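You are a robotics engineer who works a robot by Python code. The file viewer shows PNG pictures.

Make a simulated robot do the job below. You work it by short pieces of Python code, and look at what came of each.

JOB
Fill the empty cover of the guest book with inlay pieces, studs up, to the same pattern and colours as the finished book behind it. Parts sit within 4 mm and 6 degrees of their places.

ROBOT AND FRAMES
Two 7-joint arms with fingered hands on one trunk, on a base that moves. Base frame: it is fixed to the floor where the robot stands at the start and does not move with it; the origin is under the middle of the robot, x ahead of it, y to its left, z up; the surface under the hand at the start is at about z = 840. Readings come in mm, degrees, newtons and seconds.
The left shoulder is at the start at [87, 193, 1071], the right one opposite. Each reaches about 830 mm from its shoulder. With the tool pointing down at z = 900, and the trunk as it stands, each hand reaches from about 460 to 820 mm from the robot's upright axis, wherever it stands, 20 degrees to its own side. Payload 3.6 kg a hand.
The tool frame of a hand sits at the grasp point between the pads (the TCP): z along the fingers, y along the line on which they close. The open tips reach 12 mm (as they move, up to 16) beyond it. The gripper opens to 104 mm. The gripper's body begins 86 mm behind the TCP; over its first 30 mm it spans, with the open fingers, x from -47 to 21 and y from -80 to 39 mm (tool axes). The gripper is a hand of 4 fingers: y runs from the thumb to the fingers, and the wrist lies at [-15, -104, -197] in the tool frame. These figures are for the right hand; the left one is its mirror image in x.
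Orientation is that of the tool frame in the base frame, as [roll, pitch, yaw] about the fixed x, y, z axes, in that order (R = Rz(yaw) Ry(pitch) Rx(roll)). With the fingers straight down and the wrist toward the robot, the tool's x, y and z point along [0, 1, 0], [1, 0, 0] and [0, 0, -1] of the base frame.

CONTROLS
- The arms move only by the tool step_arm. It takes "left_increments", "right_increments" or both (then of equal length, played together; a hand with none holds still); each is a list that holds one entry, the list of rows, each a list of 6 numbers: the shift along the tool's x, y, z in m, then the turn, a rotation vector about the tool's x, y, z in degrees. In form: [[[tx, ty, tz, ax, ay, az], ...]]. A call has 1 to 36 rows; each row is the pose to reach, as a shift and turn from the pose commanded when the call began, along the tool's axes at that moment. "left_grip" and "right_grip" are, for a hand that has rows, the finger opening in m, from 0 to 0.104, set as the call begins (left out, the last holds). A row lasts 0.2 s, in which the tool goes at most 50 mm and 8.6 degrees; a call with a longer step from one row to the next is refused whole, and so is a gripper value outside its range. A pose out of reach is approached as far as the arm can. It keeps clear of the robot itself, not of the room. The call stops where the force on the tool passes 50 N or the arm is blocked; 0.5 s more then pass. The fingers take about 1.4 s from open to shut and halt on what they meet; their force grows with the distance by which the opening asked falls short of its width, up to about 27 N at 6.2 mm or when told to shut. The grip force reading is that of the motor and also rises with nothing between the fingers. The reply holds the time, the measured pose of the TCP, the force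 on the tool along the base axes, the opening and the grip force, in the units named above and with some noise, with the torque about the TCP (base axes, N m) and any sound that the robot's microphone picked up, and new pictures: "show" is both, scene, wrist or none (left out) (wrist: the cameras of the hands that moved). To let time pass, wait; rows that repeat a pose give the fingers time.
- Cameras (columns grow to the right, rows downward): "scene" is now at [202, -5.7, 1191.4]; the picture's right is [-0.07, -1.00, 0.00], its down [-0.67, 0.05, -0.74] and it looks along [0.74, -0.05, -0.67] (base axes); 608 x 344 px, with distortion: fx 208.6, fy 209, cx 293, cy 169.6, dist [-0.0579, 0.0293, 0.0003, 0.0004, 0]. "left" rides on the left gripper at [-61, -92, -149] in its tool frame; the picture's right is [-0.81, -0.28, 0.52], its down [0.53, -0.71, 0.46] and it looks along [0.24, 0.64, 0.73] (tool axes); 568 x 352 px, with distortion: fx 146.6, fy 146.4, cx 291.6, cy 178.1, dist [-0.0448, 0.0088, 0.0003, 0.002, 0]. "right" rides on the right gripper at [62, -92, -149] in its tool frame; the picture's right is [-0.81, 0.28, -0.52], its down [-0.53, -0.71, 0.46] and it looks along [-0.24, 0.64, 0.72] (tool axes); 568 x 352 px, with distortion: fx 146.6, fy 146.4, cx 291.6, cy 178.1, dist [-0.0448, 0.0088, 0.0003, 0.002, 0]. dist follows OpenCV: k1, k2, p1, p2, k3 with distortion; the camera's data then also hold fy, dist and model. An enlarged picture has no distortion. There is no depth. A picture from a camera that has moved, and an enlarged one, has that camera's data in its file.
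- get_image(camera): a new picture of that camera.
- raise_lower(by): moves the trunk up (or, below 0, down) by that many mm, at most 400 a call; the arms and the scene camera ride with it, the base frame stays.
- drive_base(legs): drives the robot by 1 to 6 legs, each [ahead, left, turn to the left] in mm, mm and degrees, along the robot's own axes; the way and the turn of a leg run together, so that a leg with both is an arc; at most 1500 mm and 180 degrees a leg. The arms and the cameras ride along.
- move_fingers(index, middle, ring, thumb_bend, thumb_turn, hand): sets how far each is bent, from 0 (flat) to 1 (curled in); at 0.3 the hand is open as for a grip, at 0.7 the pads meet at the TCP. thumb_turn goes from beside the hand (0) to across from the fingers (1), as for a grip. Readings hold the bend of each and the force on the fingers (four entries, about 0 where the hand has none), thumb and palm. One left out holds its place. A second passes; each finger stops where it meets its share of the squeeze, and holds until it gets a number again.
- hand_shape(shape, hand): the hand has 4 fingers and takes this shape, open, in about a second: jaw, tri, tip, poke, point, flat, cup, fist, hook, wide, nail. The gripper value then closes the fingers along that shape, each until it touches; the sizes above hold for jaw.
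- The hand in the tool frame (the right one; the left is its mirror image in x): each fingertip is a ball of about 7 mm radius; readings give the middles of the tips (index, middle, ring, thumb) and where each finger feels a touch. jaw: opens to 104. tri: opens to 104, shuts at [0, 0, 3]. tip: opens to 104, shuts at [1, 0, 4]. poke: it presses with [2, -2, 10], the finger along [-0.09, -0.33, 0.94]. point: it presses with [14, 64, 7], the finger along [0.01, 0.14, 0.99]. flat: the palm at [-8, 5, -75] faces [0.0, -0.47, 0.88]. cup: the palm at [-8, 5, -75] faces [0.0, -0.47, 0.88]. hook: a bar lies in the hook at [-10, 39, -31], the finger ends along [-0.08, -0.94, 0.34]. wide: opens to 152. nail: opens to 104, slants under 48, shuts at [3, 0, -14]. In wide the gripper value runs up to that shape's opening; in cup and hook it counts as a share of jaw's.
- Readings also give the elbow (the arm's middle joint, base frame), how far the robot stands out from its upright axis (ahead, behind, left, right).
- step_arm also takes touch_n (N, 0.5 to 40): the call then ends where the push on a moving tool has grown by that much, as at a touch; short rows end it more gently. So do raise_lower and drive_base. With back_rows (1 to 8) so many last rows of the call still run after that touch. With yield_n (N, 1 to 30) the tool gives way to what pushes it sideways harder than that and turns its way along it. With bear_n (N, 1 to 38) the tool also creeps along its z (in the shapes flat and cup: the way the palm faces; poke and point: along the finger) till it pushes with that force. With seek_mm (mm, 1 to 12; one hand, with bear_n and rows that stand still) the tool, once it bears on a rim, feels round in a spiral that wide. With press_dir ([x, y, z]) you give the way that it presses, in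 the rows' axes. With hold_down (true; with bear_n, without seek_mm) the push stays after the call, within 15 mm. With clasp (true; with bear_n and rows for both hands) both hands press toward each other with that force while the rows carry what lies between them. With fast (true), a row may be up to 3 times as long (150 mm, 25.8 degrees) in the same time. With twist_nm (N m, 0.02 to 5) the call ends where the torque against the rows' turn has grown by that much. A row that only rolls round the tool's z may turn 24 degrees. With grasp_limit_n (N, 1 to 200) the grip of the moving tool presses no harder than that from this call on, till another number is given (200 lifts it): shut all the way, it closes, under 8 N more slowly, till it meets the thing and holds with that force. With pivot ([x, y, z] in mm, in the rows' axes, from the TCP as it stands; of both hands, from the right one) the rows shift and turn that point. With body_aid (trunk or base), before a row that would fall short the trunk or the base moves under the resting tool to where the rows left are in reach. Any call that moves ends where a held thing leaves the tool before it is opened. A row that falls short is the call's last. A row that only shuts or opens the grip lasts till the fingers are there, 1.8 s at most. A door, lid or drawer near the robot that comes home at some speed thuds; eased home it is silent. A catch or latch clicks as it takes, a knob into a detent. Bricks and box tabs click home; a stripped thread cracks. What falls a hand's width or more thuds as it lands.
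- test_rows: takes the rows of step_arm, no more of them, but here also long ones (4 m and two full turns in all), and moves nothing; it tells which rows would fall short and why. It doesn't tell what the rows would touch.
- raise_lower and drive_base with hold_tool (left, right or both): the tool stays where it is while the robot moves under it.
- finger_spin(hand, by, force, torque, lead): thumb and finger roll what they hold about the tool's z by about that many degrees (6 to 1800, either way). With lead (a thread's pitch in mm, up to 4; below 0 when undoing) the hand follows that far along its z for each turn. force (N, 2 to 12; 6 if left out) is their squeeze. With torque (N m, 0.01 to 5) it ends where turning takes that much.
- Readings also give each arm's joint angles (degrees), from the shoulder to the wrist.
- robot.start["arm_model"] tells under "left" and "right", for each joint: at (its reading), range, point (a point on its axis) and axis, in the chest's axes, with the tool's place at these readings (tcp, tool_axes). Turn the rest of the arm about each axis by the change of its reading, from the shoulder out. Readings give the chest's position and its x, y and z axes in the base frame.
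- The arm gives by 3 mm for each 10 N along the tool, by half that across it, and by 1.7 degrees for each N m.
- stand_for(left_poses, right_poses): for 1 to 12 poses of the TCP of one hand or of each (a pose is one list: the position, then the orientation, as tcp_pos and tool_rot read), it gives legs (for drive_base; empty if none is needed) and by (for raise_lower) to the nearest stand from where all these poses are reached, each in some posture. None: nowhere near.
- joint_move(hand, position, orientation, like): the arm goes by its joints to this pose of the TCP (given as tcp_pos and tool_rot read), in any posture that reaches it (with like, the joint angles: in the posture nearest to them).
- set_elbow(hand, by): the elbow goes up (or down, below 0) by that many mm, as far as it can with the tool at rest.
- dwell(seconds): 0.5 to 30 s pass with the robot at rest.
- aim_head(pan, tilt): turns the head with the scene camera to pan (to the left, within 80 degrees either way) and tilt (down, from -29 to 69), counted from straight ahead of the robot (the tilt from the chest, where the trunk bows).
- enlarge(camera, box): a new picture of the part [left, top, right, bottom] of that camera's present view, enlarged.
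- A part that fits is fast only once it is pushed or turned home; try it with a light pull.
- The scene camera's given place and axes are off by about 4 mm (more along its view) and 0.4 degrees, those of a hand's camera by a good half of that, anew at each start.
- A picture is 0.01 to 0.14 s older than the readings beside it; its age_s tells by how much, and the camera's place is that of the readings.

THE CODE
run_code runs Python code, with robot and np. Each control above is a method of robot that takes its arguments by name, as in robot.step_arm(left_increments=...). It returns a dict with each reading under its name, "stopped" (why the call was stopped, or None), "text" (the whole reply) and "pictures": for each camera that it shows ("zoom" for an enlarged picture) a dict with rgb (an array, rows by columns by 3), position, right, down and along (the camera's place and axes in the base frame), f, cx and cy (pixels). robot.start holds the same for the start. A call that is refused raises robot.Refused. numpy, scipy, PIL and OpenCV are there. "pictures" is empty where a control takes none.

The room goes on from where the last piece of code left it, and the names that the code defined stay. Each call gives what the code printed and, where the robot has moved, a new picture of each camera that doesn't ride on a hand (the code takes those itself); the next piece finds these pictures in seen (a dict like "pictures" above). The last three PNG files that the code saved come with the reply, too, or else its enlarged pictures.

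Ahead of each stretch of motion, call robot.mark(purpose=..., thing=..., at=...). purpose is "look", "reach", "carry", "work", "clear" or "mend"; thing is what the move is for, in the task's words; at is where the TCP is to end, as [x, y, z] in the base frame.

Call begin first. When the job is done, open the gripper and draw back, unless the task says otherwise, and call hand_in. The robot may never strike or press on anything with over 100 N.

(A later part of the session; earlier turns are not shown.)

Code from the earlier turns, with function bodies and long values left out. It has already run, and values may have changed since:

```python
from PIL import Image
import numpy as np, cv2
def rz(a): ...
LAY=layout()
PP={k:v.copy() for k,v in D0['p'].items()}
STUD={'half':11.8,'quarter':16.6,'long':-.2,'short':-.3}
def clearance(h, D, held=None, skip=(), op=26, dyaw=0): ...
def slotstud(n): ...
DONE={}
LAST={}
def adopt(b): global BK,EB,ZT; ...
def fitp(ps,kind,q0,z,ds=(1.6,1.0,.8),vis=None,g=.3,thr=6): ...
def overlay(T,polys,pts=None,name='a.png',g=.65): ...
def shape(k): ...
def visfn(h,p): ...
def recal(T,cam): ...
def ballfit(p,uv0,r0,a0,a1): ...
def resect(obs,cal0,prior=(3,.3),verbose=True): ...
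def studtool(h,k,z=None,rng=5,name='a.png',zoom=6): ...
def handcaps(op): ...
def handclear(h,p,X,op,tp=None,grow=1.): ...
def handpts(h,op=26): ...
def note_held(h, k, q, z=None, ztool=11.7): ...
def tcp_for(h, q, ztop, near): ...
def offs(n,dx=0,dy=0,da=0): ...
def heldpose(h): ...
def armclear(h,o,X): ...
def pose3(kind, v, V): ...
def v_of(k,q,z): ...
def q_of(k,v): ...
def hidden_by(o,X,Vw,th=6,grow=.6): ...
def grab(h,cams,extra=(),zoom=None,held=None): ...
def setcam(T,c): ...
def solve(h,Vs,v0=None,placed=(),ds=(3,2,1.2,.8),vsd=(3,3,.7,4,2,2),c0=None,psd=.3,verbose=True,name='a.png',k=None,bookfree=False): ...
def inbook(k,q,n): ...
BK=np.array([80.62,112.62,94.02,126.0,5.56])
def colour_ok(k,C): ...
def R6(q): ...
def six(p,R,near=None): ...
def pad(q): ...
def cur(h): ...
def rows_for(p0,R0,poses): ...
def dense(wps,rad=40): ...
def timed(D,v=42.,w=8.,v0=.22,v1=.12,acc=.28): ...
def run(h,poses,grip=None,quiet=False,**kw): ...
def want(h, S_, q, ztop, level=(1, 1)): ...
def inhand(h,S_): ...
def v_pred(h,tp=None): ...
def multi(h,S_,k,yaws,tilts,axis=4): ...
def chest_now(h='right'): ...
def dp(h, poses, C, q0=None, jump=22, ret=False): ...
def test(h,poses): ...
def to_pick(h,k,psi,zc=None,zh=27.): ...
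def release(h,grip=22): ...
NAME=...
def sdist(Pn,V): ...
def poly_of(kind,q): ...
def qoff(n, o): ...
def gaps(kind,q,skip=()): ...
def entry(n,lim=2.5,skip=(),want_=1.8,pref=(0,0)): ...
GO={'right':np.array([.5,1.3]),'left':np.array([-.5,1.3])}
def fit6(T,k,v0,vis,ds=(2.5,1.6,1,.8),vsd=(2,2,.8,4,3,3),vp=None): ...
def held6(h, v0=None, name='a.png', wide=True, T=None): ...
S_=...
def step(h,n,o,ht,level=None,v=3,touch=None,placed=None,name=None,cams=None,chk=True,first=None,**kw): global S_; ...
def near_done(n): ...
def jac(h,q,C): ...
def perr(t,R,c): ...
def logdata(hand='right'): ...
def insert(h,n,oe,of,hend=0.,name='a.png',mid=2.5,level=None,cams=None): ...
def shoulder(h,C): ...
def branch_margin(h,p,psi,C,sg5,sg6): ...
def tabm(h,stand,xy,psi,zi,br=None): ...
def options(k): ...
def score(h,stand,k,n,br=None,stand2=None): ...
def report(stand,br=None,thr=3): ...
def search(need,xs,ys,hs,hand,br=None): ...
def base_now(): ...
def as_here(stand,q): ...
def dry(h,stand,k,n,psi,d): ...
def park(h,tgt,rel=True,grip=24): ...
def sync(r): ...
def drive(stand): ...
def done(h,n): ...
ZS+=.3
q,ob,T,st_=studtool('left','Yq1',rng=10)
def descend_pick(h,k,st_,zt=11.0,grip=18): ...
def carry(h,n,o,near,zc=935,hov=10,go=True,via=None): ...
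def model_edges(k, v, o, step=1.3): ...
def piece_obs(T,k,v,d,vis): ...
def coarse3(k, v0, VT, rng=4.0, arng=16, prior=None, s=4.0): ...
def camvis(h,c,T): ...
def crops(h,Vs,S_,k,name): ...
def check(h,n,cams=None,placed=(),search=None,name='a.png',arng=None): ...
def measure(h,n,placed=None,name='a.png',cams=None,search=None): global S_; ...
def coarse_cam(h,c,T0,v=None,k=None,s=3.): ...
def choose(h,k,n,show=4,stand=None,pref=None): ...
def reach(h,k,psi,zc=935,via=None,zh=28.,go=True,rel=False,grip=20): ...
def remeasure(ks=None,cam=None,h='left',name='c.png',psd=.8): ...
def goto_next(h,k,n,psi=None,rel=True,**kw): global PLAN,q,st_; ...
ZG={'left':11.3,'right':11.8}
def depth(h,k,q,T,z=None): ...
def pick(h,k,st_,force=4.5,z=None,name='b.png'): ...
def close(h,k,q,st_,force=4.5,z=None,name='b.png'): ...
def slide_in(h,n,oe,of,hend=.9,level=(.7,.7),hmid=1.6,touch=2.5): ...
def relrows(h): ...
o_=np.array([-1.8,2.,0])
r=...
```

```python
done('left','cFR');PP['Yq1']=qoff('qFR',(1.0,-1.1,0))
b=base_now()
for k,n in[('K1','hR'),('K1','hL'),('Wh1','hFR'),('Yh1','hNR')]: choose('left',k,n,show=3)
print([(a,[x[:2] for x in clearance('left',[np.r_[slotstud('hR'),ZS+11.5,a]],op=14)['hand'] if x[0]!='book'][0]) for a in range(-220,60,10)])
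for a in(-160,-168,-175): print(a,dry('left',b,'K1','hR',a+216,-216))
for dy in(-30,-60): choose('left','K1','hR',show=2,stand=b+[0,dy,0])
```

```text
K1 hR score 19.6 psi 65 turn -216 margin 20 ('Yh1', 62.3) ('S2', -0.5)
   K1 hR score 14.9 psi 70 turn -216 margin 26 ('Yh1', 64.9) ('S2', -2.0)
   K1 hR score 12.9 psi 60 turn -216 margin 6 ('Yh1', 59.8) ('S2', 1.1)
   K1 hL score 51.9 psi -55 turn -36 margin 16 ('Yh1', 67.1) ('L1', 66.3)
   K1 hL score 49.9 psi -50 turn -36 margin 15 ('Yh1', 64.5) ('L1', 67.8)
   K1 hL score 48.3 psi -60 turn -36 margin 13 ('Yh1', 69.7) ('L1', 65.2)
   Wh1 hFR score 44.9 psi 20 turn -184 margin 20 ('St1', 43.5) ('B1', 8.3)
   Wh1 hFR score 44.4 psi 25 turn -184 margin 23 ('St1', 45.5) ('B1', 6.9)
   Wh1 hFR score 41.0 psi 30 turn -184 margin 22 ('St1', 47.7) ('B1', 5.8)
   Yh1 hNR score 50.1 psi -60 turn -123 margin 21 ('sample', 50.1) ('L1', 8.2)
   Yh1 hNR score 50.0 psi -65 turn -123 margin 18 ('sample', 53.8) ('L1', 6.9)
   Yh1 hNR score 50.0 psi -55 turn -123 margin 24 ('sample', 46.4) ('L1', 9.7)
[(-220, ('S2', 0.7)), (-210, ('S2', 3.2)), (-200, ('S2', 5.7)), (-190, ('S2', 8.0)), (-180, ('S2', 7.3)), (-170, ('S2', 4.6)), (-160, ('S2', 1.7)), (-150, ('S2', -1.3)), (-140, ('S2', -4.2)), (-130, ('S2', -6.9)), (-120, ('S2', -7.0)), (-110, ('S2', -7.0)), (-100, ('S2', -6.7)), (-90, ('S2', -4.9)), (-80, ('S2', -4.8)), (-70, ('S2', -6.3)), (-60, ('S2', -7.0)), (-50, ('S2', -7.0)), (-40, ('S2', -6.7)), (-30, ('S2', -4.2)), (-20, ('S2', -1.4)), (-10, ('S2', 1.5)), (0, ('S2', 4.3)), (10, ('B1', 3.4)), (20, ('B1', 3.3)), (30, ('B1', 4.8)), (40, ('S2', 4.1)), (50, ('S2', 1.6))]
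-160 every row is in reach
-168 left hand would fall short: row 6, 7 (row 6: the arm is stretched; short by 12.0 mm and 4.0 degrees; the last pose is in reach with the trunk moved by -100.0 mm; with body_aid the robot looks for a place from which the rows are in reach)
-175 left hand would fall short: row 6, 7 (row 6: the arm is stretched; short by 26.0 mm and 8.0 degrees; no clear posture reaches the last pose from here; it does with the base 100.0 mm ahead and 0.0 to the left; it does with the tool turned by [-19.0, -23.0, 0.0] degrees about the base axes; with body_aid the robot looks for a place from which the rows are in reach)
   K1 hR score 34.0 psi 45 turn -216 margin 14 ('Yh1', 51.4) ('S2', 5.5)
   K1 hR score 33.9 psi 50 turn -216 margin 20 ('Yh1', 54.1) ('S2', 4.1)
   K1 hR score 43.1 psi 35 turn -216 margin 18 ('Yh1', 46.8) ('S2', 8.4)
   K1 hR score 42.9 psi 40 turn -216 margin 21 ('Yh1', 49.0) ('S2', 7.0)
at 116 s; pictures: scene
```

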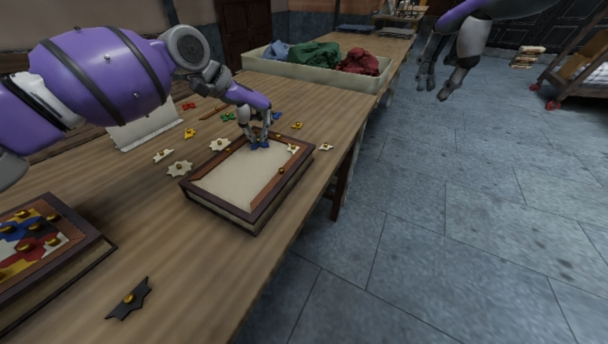

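```python
import inspect
names=[k for k,v in globals().items() if callable(v) and getattr(v,'__module__',None) in (None,'__main__','builtins') and not k.startswith('_')]
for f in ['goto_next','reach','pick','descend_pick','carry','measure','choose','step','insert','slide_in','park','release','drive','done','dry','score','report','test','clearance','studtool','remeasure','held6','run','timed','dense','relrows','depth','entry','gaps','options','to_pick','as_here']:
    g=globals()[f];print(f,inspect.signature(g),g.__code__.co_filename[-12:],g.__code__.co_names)
print({k:np.round(v,1).tolist() for k,v in PP.items()});print(DONE,LAY,GO,ZG,BK,STUD,NAME)
```

```text
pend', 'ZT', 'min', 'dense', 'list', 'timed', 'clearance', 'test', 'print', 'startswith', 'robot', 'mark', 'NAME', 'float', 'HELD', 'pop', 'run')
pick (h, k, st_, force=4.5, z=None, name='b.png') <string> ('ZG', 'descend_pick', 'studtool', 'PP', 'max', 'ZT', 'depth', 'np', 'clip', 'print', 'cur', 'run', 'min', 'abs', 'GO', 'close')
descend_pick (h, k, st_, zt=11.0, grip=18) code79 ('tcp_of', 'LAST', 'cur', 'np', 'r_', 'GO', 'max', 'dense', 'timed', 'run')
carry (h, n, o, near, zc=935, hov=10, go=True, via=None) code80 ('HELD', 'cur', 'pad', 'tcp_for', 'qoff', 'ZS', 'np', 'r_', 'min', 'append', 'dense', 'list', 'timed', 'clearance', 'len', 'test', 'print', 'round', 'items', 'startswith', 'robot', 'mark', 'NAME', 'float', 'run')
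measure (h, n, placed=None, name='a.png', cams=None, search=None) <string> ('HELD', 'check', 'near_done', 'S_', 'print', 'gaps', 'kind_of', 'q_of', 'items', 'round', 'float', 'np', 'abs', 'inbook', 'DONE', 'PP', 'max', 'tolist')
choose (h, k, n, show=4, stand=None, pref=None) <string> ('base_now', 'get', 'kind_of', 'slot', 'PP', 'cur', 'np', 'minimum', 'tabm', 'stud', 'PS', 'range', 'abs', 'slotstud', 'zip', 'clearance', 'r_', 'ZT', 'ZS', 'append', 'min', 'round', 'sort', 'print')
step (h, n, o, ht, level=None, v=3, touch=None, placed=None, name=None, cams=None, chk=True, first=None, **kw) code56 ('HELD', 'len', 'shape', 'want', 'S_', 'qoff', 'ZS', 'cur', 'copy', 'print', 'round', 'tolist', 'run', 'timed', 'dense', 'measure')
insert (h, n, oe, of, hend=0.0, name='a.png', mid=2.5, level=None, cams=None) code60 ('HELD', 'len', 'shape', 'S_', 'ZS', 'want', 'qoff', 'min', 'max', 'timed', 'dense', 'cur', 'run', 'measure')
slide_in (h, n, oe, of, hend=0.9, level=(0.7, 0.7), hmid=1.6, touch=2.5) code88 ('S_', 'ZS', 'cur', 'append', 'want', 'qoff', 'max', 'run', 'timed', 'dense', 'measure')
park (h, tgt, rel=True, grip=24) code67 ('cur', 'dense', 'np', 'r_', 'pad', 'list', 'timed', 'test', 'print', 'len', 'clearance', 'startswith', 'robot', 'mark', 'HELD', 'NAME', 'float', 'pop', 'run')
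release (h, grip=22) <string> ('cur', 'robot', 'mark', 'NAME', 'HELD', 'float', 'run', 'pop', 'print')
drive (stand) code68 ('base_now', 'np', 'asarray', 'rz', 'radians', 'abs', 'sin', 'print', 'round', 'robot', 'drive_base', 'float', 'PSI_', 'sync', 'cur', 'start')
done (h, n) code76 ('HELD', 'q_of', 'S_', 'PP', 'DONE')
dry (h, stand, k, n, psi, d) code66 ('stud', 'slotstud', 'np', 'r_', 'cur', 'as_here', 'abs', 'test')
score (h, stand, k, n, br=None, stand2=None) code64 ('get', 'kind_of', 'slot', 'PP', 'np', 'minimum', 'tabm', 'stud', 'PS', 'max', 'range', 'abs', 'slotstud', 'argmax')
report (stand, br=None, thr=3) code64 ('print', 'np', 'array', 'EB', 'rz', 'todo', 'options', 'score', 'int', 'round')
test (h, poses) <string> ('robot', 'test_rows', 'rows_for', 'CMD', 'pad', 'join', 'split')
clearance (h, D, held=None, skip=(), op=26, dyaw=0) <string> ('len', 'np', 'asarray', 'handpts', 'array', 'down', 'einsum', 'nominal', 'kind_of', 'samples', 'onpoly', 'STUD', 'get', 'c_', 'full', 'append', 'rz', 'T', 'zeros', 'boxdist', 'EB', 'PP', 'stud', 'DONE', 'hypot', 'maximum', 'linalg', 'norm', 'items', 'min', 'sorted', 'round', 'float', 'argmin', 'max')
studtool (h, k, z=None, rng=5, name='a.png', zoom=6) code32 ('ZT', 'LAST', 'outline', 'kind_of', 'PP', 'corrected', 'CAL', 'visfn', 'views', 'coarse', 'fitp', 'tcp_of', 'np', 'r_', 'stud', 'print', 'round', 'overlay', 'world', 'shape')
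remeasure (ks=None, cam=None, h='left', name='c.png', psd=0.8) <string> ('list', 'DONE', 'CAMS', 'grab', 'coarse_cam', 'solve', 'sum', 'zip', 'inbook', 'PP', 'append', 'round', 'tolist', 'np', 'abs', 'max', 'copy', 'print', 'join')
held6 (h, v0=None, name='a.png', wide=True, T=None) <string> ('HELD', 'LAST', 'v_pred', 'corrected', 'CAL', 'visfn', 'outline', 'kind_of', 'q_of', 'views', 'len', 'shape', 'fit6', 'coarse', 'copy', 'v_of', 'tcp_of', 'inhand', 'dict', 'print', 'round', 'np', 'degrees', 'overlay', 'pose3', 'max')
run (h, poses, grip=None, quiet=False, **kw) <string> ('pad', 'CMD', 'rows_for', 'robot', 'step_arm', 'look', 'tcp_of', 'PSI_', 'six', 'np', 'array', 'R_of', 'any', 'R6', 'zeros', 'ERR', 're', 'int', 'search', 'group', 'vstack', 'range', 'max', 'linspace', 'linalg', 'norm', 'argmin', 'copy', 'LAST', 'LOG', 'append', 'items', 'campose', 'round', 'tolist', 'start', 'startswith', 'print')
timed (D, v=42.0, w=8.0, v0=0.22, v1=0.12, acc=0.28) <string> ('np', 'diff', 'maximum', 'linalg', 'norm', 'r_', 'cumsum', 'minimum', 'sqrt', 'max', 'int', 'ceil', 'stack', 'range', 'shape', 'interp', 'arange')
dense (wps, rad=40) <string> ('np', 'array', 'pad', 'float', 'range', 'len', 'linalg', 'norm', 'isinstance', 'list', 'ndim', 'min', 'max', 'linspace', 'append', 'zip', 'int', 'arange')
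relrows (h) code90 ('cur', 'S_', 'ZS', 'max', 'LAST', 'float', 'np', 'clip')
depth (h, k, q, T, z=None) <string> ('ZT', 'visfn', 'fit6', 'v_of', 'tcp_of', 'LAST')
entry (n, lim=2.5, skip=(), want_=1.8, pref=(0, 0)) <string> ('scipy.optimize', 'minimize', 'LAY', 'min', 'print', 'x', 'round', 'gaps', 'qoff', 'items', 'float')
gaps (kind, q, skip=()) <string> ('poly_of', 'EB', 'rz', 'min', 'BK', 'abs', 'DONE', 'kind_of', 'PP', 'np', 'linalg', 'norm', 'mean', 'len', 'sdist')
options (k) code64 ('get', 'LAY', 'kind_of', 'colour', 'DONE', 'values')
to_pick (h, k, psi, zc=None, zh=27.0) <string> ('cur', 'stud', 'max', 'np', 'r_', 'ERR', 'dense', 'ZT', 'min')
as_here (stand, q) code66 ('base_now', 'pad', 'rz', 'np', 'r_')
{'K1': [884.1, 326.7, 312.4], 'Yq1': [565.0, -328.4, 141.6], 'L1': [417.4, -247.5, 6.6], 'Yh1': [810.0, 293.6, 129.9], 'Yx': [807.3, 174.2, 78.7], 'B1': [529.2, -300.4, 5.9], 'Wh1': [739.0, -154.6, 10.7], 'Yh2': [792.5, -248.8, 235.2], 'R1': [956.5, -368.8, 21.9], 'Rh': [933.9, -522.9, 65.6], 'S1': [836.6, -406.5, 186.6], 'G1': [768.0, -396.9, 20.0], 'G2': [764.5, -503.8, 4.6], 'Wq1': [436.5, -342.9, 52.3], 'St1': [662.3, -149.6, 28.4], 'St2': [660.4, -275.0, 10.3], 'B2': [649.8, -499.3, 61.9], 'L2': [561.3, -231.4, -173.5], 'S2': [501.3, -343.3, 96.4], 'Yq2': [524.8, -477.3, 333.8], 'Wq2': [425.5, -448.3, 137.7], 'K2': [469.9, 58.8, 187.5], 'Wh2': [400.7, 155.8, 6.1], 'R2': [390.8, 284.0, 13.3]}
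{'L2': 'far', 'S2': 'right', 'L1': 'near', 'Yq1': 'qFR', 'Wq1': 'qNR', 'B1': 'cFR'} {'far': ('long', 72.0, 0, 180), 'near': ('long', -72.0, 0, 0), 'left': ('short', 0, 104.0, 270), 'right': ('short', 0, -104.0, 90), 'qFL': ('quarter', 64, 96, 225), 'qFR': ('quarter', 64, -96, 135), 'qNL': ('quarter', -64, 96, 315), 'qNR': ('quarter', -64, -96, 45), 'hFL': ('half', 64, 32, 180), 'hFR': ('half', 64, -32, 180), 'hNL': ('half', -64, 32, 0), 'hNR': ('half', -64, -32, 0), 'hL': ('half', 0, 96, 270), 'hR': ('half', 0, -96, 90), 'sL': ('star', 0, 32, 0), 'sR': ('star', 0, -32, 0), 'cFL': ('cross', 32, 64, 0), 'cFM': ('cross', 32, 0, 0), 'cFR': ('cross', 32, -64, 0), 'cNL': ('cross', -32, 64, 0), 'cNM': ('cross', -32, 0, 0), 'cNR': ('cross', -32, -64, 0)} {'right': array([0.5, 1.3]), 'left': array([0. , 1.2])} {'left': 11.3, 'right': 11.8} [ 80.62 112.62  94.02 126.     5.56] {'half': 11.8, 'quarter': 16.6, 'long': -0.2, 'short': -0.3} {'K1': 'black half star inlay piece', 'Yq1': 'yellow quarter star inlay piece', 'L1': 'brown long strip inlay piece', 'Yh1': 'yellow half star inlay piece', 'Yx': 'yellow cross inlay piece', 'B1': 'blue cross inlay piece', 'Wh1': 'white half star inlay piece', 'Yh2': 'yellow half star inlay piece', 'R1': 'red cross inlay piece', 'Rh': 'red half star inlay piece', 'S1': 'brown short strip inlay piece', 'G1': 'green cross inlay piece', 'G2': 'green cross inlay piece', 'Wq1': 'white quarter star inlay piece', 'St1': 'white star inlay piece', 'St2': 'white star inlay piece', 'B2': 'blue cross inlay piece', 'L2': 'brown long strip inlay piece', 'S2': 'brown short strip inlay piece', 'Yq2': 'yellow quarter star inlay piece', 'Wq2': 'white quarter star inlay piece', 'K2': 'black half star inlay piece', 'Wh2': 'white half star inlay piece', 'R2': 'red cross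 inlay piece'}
at 116 s; pictures: none, as the robot has not moved
```

```python
r=robot.get_image(camera='scene');im=r['pictures']['scene']['rgb'];Image.fromarray(im).resize((1216,688)).save('a.png')
r2=robot.get_image(camera='right');Image.fromarray(r2['pictures']['right']['rgb']).resize((1136,704)).save('b.png')
print(r['text'][:1500]);print(cur('left'),cur('right'),base_now())
a,d=choose('left','Wh1','hFR',show=5)
a,d=choose('left','Yh1','hNR',show=5)
try:
    a,d=choose('left','K1','hR',show=5)
    a,d=choose('left','K1','hL',show=5)
except Exception as e: print(e)
print({k:(v,inbook(k,PP[k],v).round(2)) for k,v in DONE.items()})
```

```text
taken
[ 531.97187841 -299.79726291  904.44111615 -114.91167966    0.2973459     0.71094479] [ 223.09708062 -412.03355335 1060.64469533  -45.27090962    0.17946454    0.04447089] [ 97.  155.1 -50.3]
   Wh1 hFR score 44.9 psi 20 turn -184 margin 20 ('St1', 43.5) ('B1', 8.3)
   Wh1 hFR score 44.4 psi 25 turn -184 margin 23 ('St1', 45.5) ('B1', 6.9)
   Wh1 hFR score 41.0 psi 30 turn -184 margin 22 ('St1', 47.7) ('B1', 5.8)
   Wh1 hFR score 40.4 psi 15 turn -184 margin 13 ('St1', 41.9) ('B1', 9.8)
   Wh1 hFR score 37.2 psi 35 turn -184 margin 21 ('St1', 50.2) ('B1', 4.6)
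   Yh1 hNR score 50.1 psi -60 turn -123 margin 21 ('sample', 50.1) ('L1', 8.2)
   Yh1 hNR score 50.0 psi -65 turn -123 margin 18 ('sample', 53.8) ('L1', 6.9)
   Yh1 hNR score 50.0 psi -55 turn -123 margin 24 ('sample', 46.4) ('L1', 9.7)
   Yh1 hNR score 49.8 psi -50 turn -123 margin 26 ('sample', 42.7) ('L1', 11.4)
   Yh1 hNR score 49.6 psi -45 turn -123 margin 29 ('sample', 39.1) ('L1', 13.0)
   K1 hR score 19.6 psi 65 turn -216 margin 20 ('Yh1', 62.3) ('S2', -0.5)
   K1 hR score 14.9 psi 70 turn -216 margin 26 ('Yh1', 64.9) ('S2', -2.0)
   K1 hR score 12.9 psi 60 turn -216 margin 6 ('Yh1', 59.8) ('S2', 1.1)
   K1 hR score 9.9 psi 75 turn -216 margin 30 ('Yh1', 67.5) ('S2', -3.6)
   K1 hR score 5.2 psi 80 turn -216 margin 32 ('Yh1', 70.1) ('S2', -5.1)
   K1 hL score 51.9 psi -55 turn -36 margin 16 ('Yh1', 67.1) ('L1', 66.3)
   K1 hL score 49.9 psi -50 turn -36 margin 15 ('Yh1', 64.5) ('L1', 67.8)
   K1 hL score 48.3 psi -60 turn -36 margin 13 ('Yh1', 69.7) ('L1', 65.2)
   K1 hL score 48.1 psi -45 turn -36 margin 13 ('Yh1', 62.0) ('L2', 67.4)
   K1 hL score 46.4 psi -40 turn -36 margin 11 ('Yh1', 59.5) ('L2', 66.1)
{'L2': ('far', array([ 0.46, -0.29, -0.09])), 'S2': ('right', array([ 0.03, -0.62, -0.2 ])), 'L1': ('near', array([-0.31,  0.23, -0.  ])), 'Yq1': ('qFR', array([ 1. , -1.1,  0. ])), 'Wq1': ('qNR', array([-0.43, -0.61,  0.68])), 'B1': ('cFR', array([ 0.67, -1.17, -0.72]))}
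at 116 s; pictures: a.png, b.png
```

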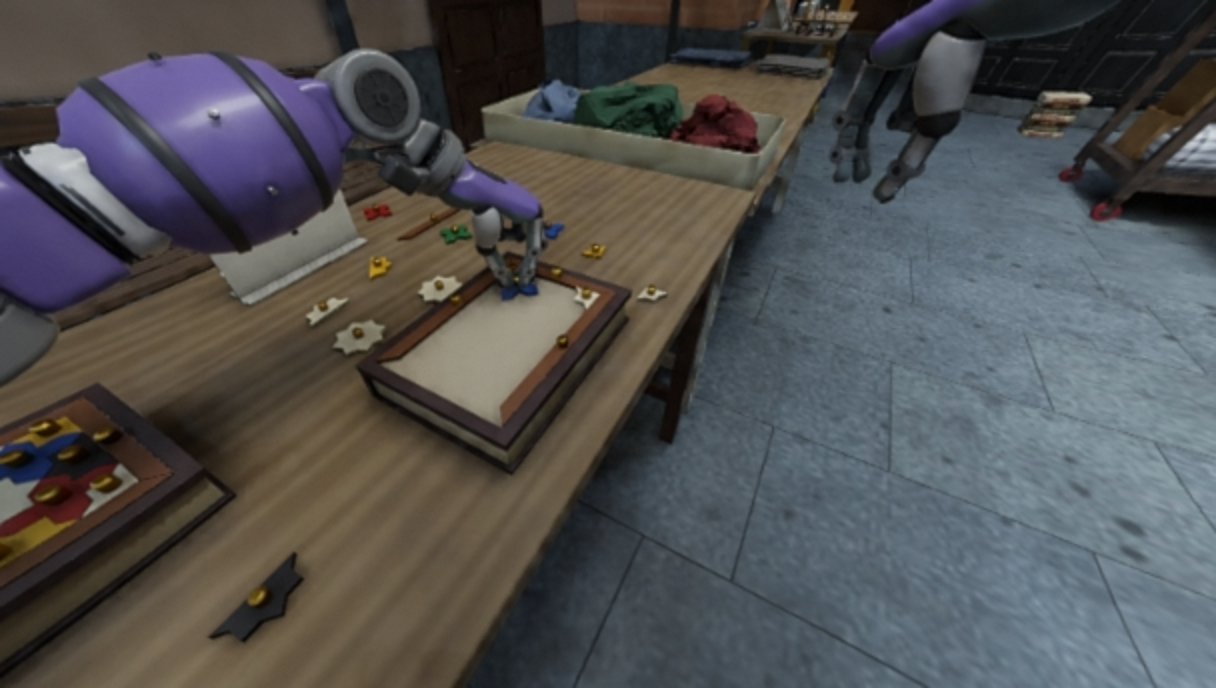

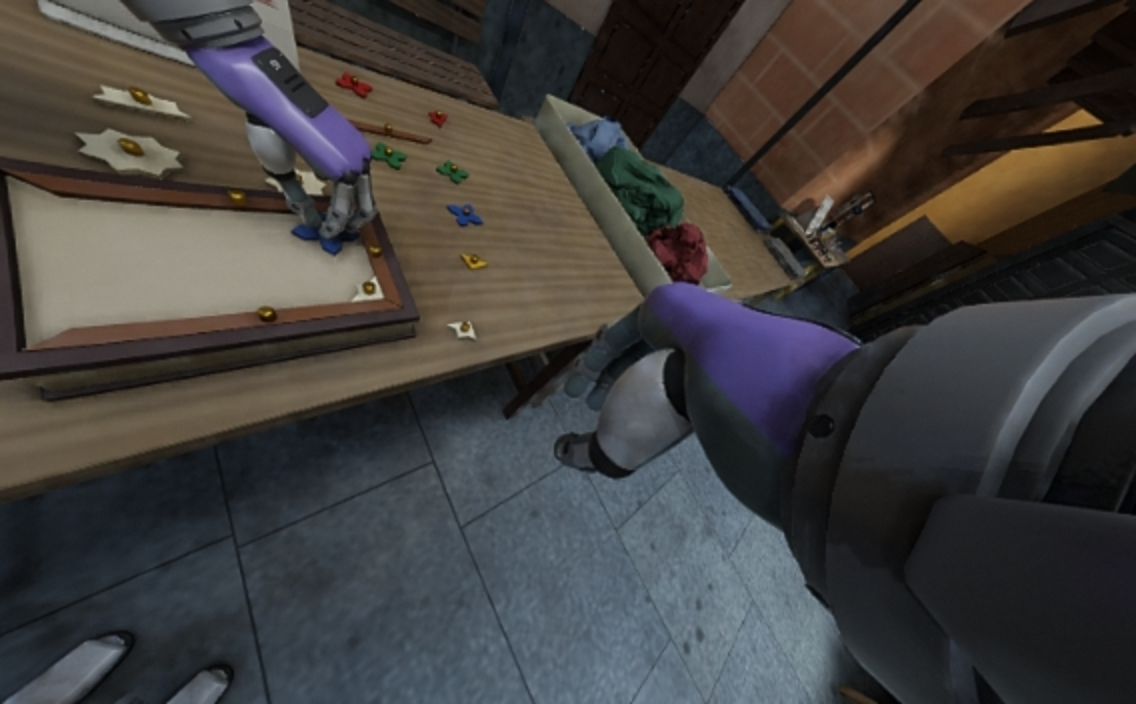

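```python
import contextlib,copy
@contextlib.contextmanager
def future(add):
    sv=(dict(DONE),{k:v.copy() for k,v in PP.items()})
    for k,n in add.items(): DONE[k]=n;PP[k]=qoff(n,(0,0,0))
    try: yield
    finally:
        DONE.clear();DONE.update(sv[0]);PP.clear();PP.update(sv[1])
ALL=dict(Wh1='hFR',Yh1='hNR',S1='left',R1='cNR',Yh2='hFL',G1='cFM',G2='cNM',Wq2='qFL',Yq2='qNL',R2='cFL',B2='cNL')
with future(ALL):
    for h in('left','right'):
        for n in('hL','hR'):
            print(h,n,[(a,[x for x in clearance(h,[np.r_[slotstud(n),ZS+11.5,a]],op=16)['hand'] if x[0]!='book'][0][1]) for a in range(-220,130,15)])
    for st in[(0,0,0),(60,-60,0),(100,-100,10)]:
      for h in('left','right'):
        for n in('hL','hR'):
            print(st,h,n)
            try: choose(h,'K2',n,show=2,stand=np.array(st,float),pref=0)
            except Exception as e: print('   none')
print(shoulder('left',base_now()))
```

```text
left hL [(-220, -7.0), (-205, -2.7), (-190, 1.8), (-175, 3.9), (-160, 2.5), (-145, 4.7), (-130, 1.2), (-115, -2.8), (-100, -6.5), (-85, -7.5), (-70, -7.2), (-55, -3.6), (-40, 0.3), (-25, 4.3), (-10, 2.8), (5, 3.9), (20, 2.0), (35, -2.6), (50, -7.0), (65, -7.0), (80, -7.0), (95, -3.9), (110, -7.0), (125, -7.0)]
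left hR [(-220, 0.7), (-205, 4.7), (-190, 2.8), (-175, 3.9), (-160, 2.3), (-145, -2.3), (-130, -6.8), (-115, -7.0), (-100, -7.0), (-85, -3.9), (-70, -7.0), (-55, -7.0), (-40, -6.8), (-25, -2.4), (-10, 2.1), (5, 3.5), (20, 2.6), (35, 5.3), (50, 1.6), (65, -2.4), (80, -6.0), (95, -7.5), (110, -6.7), (125, -3.3)]
right hL [(-220, -7.0), (-205, -3.6), (-190, 1.0), (-175, 4.5), (-160, 2.7), (-145, 4.4), (-130, 1.2), (-115, -2.8), (-100, -6.5), (-85, -7.5), (-70, -7.2), (-55, -3.6), (-40, 0.3), (-25, 4.3), (-10, 2.7), (5, 3.3), (20, 2.7), (35, -1.7), (50, -6.2), (65, -7.0), (80, -7.0), (95, -4.6), (110, -6.9), (125, -7.0)]
right hR [(-220, 0.7), (-205, 4.7), (-190, 2.7), (-175, 3.3), (-160, 3.1), (-145, -1.4), (-130, -5.8), (-115, -7.0), (-100, -7.0), (-85, -4.6), (-70, -6.6), (-55, -7.0), (-40, -7.0), (-25, -3.3), (-10, 1.3), (5, 4.1), (20, 2.7), (35, 4.9), (50, 1.6), (65, -2.4), (80, -6.0), (95, -7.5), (110, -6.7), (125, -3.3)]
(0, 0, 0) left hL
   K2 hL score 33.0 psi -115 turn 89 margin 11 ('sample', 53.8) ('S1', 4.0)
   K2 hL score 32.4 psi -110 turn 89 margin 9 ('sample', 56.1) ('R2', 4.2)
(0, 0, 0) left hR
   none
(0, 0, 0) right hL
   K2 hL score 0.7 psi -145 turn 89 margin 3 ('sample', 49.8) ('S1', -3.9)
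   K2 hL score -2.5 psi -150 turn 89 margin 4 ('sample', 48.2) ('S1', -5.2)
(0, 0, 0) right hR
   K2 hR score 12.6 psi 65 turn -91 margin 11 ('sample', 55.9) ('S2', -3.6)
   K2 hR score 12.5 psi 60 turn -91 margin 16 ('sample', 55.4) ('S2', -5.1)
(60, -60, 0) left hL
   K2 hL score 5.0 psi -140 turn 89 margin 3 ('sample', 47.8) ('S1', -2.6)
   K2 hL score 3.2 psi -145 turn 89 margin 6 ('sample', 47.5) ('S1', -3.9)
(60, -60, 0) left hR
   none
(60, -60, 0) right hL
   K2 hL score -7.7 psi -165 turn 89 margin 6 ('sample', 45.1) ('S1', -7.5)
   K2 hL score -9.0 psi -160 turn 89 margin 4 ('sample', 45.8) ('S1', -7.4)
(60, -60, 0) right hR
   none
(100, -100, 10) left hL
   none
(100, -100, 10) left hR
   none
(100, -100, 10) right hL
   none
(100, -100, 10) right hR
   K2 hR score 22.6 psi -120 turn -91 margin 3 ('sample', 61.7) ('S2', 3.1)
   K2 hR score 19.4 psi -125 turn -91 margin 4 ('sample', 58.9) ('S2', 1.8)
Traceback (most recent call last):
  File "code101", line 20, in <module>
    print(shoulder('left',base_now()))
          ~~~~~~~~^^^^^^^^^^^^^^^^^^^
  File "code62", line 4, in shoulder
    def shoulder(h,C): return C[0]+C[1]@ARM[h]['S']
                                   ~~~~^~~~~~~~~~~~
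ValueError: matmul: Input operand 0 does not have enough dimensions (has 0, gufunc core with signature (n?,k),(k,m?)->(n?,m?) requires 1)
at 116 s; pictures: none, as the robot has not moved
```

```python
ok=goto_next('left','Wh1','hFR',psi=20);print(ok,PLAN)
```

```text
Wh1 hFR score 44.9 psi 20 turn -184 margin 20 ('St1', 43.5) ('B1', 8.3)
   Wh1 hFR score 44.4 psi 25 turn -184 margin 23 ('St1', 45.5) ('B1', 6.9)
   Wh1 hFR score 41.0 psi 30 turn -184 margin 22 ('St1', 47.7) ('B1', 5.8)
reach Wh1 25 rows [('B1', 11.1), ('Yq1', 12.1), ('book', 16.1)] every row is in reach
122.2s [750.6, -152.4, 875.0, 20.0, 0.0, 0.0] cam-cmd [-1.62, -0.25, -0.09, 0.01, 0.08, 0.41] read-cmd [0.4, 1.5, -0.6] F [0.4, 0.6, 0.6] open 20.6 ff [0.0, 0.0, 0.1] q [129.7, 36.6, -98.0, 71.3, 60.0, -96.1, 103.5]
Wh1 [ 738.27 -156.11   10.77] d [-0.71 -1.48  0.1 ] stud in tool [-1.55  0.6  27.9 ] frac 1.00 n 78 mean -0.04
  placed: far [0.6, -0.3, -0.0]; right [-0.1, -0.5, -0.1]; near [-0.3, 0.3, 0.0]; qFR [0.9, -1.0, -0.3]; qNR [-0.4, -0.6, 0.7]; cFR [1.1, -1.1, -0.9] moved [0.4, 0.0, -0.2]
True ('Wh1', 'hFR', 20, -184)
at 122 s; pictures: scene, b.png, c.png
```

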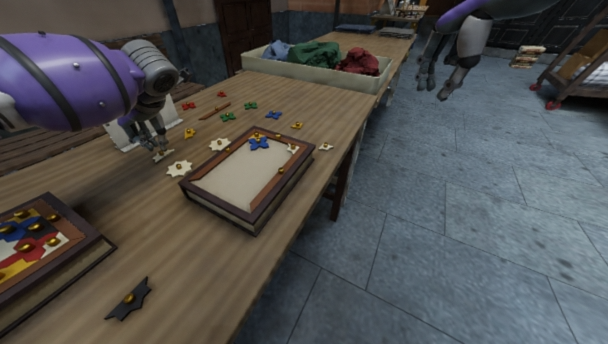

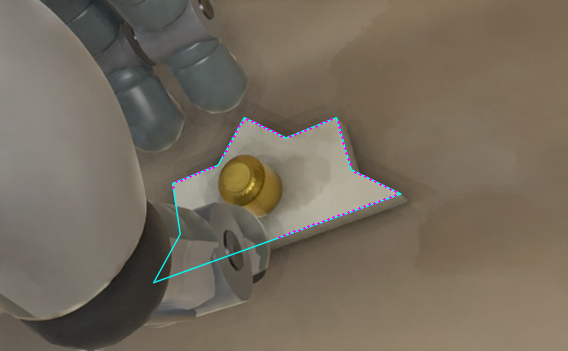

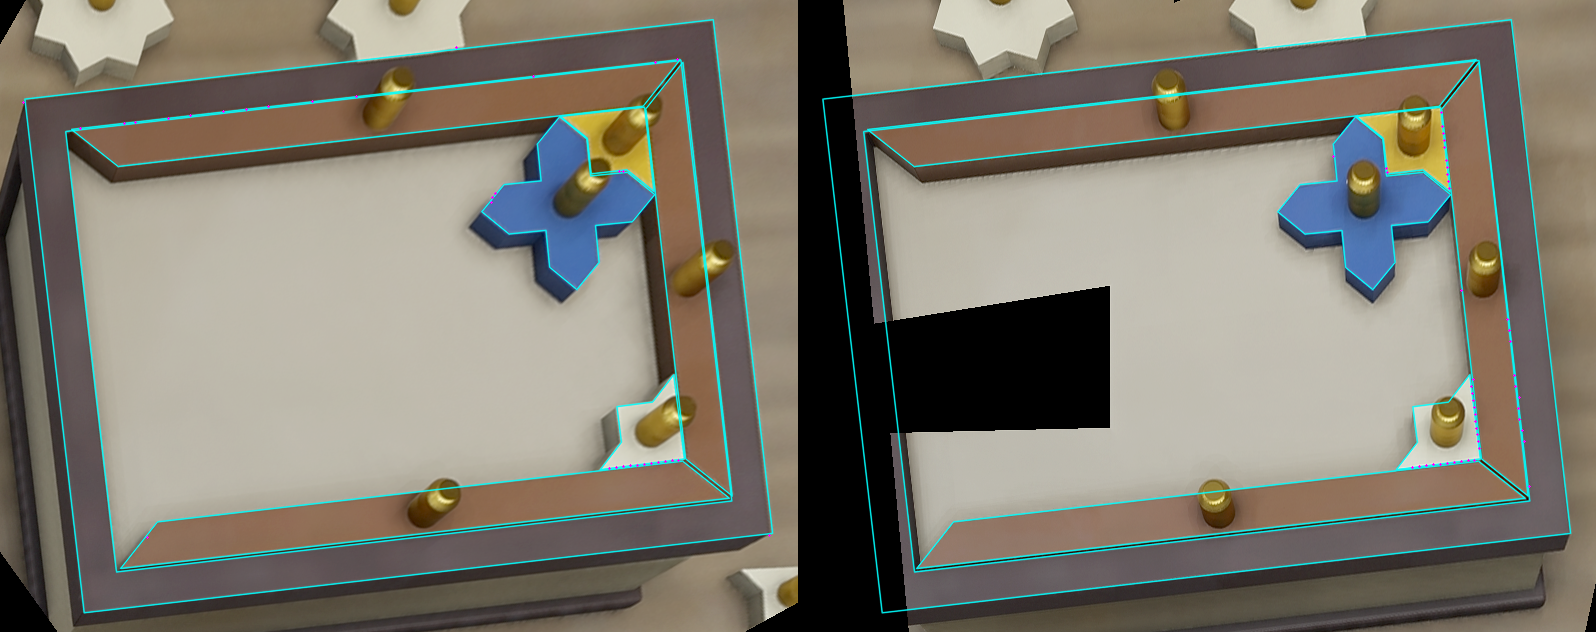

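```python
h='left';k='Wh1';n='hFR'
for o in[(-2.5,3.5,0),(-2.5,5,0),(-2,4,0),(1.2,-.6,0),(1.2,-.3,0)]: print(o,{a:round(float(b),2) for a,b in gaps('half',qoff(n,o)).items()})
r=pick(h,k,st_)
if r:
    o_=np.array([-2.5,4.5,0]);r=carry(h,n,o_,PLAN[2]+PLAN[3],zc=938,hov=9.5)
    if r: measure(h,n,search=True)
```

```text
(-2.5, 3.5, 0) {'wall': 19.42, 'L2': 3.66, 'Yq1': 6.91, 'B1': -3.34}
(-2.5, 5, 0) {'wall': 19.42, 'L2': 3.66, 'B1': -3.34}
(-2, 4, 0) {'wall': 18.92, 'L2': 3.16, 'Yq1': 7.12, 'B1': -2.84}
(1.2, -0.6, 0) {'wall': 15.72, 'L2': -0.04, 'Yq1': 1.86, 'B1': 0.36}
(1.2, -0.3, 0) {'wall': 15.72, 'L2': -0.04, 'Yq1': 2.16, 'B1': 0.36}
123.4s [750.2, -153.8, 858.3, 20.0, 0.0, 0.1] cam-cmd [0.12, -0.29, -1.08, 0.03, 0.04, 0.19] read-cmd [-0.4, 0.3, -0.9] F [0.2, 0.0, 1.1] open 17.9 ff [1.2, 0.0, 0.0] q [127.9, 36.3, -98.0, 70.8, 59.1, -94.8, 104.3] | left_touch: [[-4.9, 17.6, 11.8], None, None, None]
Wh1 [ 739.12 -156.45   10.51] d [ 0.84 -0.34 -0.26] stud in tool [-0.35  0.39 10.3 ] frac 0.98 n 45 mean -0.06
  z cam 10.3 read 10.7 vision 11.2 (45) -> 10.6
124.5s [750.2, -153.8, 858.3, 20.0, 0.0, 0.1] cam-cmd [0.23, 0.4, 0.55, -0.03, 0.18, 0.18] read-cmd [0.5, -0.1, -0.9] F [-1.0, -0.9, 2.2] open 3.5 ff [3.2, 3.0, 4.9] q [127.8, 36.1, -98.0, 70.4, 59.1, -94.7, 104.2] | left_mean force: [0.65, 0.28, 1.66] | left_touch: [[-5.4, 7.2, 7.5], [5.4, 4.9, 4.9], None, [1.0, -5.4, 3.1]]
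held Wh1 [-1.22 -0.31 11.3 ] -9.47
  in hand Wh1 [-0.    0.12 11.31] dyaw -8.89 normal in tool [ 0.6 -0.6] fit 43/43
carry Wh1 hFR [ 541.9 -261.   912.  -164.5    0.     0. ] 32 rows {'hand': [('book', 10.2), ('B1', 16.6), ('L2', 16.6)], 'piece': [('book', 3.6), ('L2', 5.3), ('B1', 10.2)]} left hand would fall short: row 30, 31, 32 (row 30: joint 3, 6 at its end (1 is at the shoulder); short by 3.0 mm and 127.0 degrees; another posture of the arm reaches the last pose; with body_aid the robot looks for a place from which the rows are in reach)
NOT MOVED
at 124 s; pictures: scene, b.png
```

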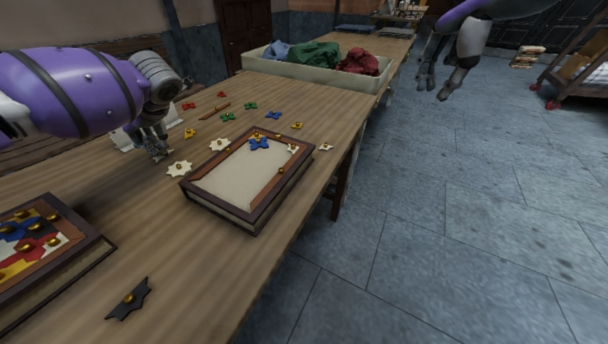

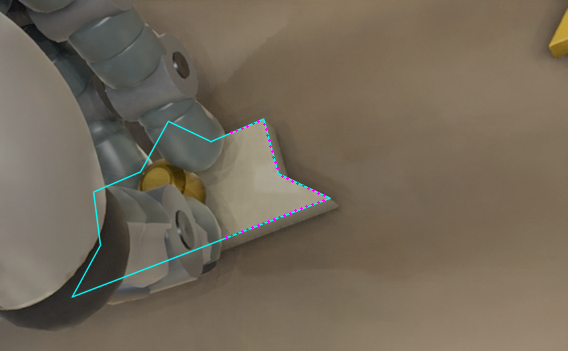

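```python
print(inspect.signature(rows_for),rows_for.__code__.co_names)
_rows_for=rows_for
def rows_for(*a,**k):
    R=np.array(_rows_for(*a,**k),float);sh=R.shape;R=R.reshape(-1,6);prev=np.zeros(3)
    for r_ in R:
        m=np.linalg.norm(r_[3:])
        if m>90:
            alt=r_[3:]*(1-360/m)
            if np.linalg.norm(alt-prev)<np.linalg.norm(r_[3:]-prev): r_[3:]=alt
        prev=r_[3:].copy()
    return R.reshape(sh).tolist()
for o in[(-1.5,17,0),(-2,18,0),(-2,19,0),(0,17,0),(1,15,0),(1,13,0),(1,8,0),(1,0,0)]: print(o,{a:round(float(b),2) for a,b in gaps('half',qoff(n,o)).items()})
o_=np.array([-1.5,19,0]);carry(h,n,o_,PLAN[2]+PLAN[3],zc=938,hov=9.5,go=False)
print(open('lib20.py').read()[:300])
import dis
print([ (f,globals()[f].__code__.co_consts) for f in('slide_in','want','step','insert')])
```

```text
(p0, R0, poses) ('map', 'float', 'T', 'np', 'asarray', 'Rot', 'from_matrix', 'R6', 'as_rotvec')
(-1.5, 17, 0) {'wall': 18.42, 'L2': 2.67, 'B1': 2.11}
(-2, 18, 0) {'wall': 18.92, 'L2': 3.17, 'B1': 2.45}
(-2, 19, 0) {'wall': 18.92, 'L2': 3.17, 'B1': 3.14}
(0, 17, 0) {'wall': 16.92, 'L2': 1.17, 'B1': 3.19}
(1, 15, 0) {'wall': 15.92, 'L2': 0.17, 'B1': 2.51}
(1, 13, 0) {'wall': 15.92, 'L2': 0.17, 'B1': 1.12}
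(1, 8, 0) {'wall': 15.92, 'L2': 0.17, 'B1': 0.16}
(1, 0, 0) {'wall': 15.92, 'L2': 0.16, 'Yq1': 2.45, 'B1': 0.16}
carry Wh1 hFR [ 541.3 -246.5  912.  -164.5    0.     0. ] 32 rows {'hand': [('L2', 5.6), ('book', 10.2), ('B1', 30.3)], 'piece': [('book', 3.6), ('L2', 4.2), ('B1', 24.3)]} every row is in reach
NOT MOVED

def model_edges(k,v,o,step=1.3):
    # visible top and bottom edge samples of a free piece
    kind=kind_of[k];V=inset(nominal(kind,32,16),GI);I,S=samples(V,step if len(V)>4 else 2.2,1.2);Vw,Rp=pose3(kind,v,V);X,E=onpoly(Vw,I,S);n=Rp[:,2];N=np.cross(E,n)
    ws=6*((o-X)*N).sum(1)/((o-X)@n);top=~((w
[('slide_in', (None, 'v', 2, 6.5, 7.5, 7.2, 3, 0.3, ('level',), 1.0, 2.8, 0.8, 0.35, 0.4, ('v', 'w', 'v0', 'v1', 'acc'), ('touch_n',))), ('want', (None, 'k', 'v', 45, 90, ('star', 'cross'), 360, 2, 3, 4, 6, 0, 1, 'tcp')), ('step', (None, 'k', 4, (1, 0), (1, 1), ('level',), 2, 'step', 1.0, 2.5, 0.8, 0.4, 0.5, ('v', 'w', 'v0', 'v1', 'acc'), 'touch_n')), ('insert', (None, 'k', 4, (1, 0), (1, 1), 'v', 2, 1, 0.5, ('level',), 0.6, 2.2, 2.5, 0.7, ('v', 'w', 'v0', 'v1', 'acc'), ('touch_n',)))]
at 124 s; pictures: scene
```

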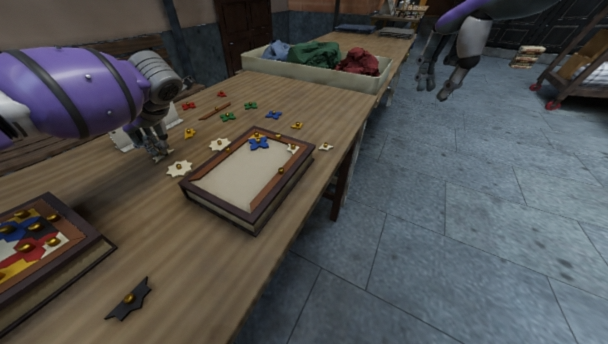

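```python
for o in[(-1.5,19,0),(-1.5,17,0),(-.5,16,0),(0,15,0),(1,15,0),(1,13,0),(1,8,0),(1.2,0,0)]:
    out=[]
    for ht in(9.5,4,1.5):
        tg=tcp_for(h,qoff(n,o),ZS+ht,-164);out.append([x[:2] for x in clearance(h,[tg],op=4)['hand'] if x[0]!='book'][0])
    print(o,out,{a:round(float(b),2) for a,b in gaps('half',qoff(n,o)).items()})
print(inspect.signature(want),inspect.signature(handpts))
Hp=handpts(h,4);print(np.round(Hp[0][:40],1) if isinstance(Hp,tuple) else np.round(Hp[:40],1))
```

```text
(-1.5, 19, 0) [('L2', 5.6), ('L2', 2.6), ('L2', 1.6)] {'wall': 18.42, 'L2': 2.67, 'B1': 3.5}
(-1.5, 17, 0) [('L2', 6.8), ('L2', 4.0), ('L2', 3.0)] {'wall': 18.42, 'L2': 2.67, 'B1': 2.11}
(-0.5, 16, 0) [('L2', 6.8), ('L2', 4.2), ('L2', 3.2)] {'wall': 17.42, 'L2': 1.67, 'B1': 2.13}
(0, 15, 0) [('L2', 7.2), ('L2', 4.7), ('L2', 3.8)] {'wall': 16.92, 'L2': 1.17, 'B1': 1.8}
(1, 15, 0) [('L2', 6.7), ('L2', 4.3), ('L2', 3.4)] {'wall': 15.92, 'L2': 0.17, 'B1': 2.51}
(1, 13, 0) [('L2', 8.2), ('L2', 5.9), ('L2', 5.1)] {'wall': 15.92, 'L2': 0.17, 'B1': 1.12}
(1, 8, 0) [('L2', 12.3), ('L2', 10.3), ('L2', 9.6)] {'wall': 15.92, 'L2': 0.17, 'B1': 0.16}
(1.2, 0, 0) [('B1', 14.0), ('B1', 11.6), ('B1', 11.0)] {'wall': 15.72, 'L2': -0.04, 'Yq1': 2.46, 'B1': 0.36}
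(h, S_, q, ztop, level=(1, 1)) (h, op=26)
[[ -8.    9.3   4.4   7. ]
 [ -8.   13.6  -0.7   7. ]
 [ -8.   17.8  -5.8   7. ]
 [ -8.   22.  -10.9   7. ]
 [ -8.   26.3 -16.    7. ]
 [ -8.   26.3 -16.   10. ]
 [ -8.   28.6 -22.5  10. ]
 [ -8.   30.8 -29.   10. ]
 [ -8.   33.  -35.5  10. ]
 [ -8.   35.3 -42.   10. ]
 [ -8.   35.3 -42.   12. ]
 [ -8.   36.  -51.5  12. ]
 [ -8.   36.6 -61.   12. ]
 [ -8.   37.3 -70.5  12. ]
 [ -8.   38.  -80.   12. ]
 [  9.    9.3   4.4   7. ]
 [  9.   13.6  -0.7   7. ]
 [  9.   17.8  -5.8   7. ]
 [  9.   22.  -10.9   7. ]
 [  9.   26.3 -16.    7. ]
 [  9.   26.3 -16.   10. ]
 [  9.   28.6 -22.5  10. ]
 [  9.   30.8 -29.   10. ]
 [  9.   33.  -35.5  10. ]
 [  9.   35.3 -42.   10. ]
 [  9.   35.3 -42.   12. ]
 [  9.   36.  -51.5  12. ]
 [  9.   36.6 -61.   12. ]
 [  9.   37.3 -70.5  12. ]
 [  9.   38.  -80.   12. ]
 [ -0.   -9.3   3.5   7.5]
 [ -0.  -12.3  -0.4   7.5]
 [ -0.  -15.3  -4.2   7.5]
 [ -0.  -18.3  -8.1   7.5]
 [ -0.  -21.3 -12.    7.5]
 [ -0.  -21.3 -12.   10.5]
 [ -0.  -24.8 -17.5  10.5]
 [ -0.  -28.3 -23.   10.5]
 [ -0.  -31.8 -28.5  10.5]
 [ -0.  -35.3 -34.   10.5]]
at 124 s; pictures: none, as the robot has not moved
```

```python
def path_in(h,n,wps,level=(.7,.7),touch=3,v=3.,rad=1.,**kw):
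    P=[cur(h)]+[want(h,S_,qoff(n,np.array(w[:3],float)),ZS+w[3],level=level) for w in wps];rows=timed(dense(P,rad),v=v,w=2,v0=.8,v1=.35,acc=.4)
    r=run(h,rows,touch_n=touch);measure(h,n,**kw);return r
o_=np.array([-1.,16.5,0]);r=carry(h,n,o_,PLAN[2]+PLAN[3],zc=939,hov=10)
if r: measure(h,n,search=True)
```

```text
carry Wh1 hFR [ 542.1 -248.9  912.5 -164.5    0.     0. ] 32 rows {'hand': [('L2', 7.0), ('book', 10.7), ('B1', 28.2)], 'piece': [('L2', 4.0), ('book', 4.1), ('B1', 22.0)]} every row is in reach
131.3s [542.1, -248.9, 912.5, -164.5, 0.0, 0.0] cam-cmd [0.59, -2.11, 1.47, 0.2, -0.11, 0.15] read-cmd [-0.3, -1.5, 0.4] F [0.3, 0.2, 0.6] open 3.4 ff [3.2, 3.6, 4.5] q [123.1, 21.1, -75.8, 48.6, 117.1, -96.0, -82.5] | left_touch: [[-3.6, 5.1, 4.2], [5.2, 6.5, 3.7], None, [0.1, -4.4, 3.0]]
  fit left 68/69 scene 76/110 right 109/127 sd [0.12, 0.11, 0.13, 0.28, 0.36, 0.43] in tool [-0.04, 0.52, 11.17] -9.79 tcp-cmd [-1.92, -1.07, 0.11]
  => off [-3.48 14.85 -0.76] height 10.65 tilt [ 0.81 -0.67]
  gaps {'L2': 4.28, 'B1': -0.92} neighbours moved {}
at 131 s; pictures: scene, a.png
```

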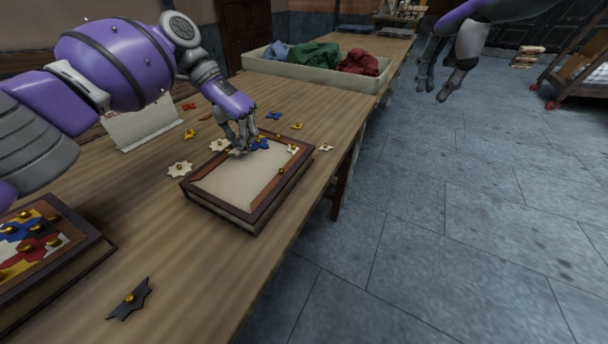

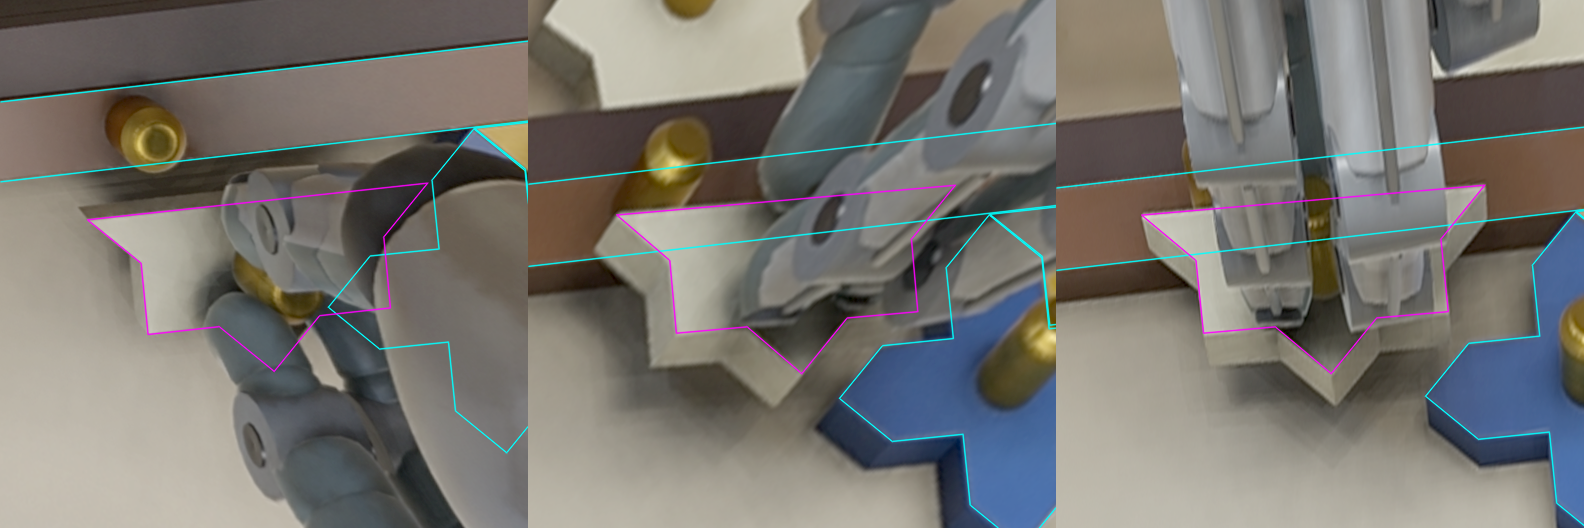

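```python
r=path_in(h,n,[(-.9,16.8,0,7.6),(-.9,16.8,0,3.2),(.8,14.5,0,2.2),(.9,0,0,1.4)],v=3.4)
```

```text
133.4s [548.3, -263.8, 903.6, -163.7, -0.6, 0.5] cam-cmd [-0.05, -0.56, 0.94, -0.22, 0.25, 0.07] read-cmd [1.2, 1.3, -0.4] F [-0.2, -0.4, -0.2] open 3.5 ff [3.2, 3.7, 4.5] q [122.8, 16.8, -75.6, 39.6, 116.1, -97.0, -86.8] | left_touch: [[-4.4, 5.1, 3.5], [4.9, 5.9, 3.7], None, [-0.2, -4.4, 2.7]]
  fit left 34/34 scene 48/63 right 58/73 sd [0.16, 0.13, 0.18, 0.45, 0.53, 0.48] in tool [-0.22, 0.63, 11.13] -9.51 tcp-cmd [-1.62, -0.36, 0.01]
  => off [1.16 0.89 0.02] height 1.35 tilt [1.65 0.29]
  gaps {'L2': -0.01, 'Yq1': 3.36, 'B1': 0.32} neighbours moved {}
at 133 s; pictures: scene, a.png
```

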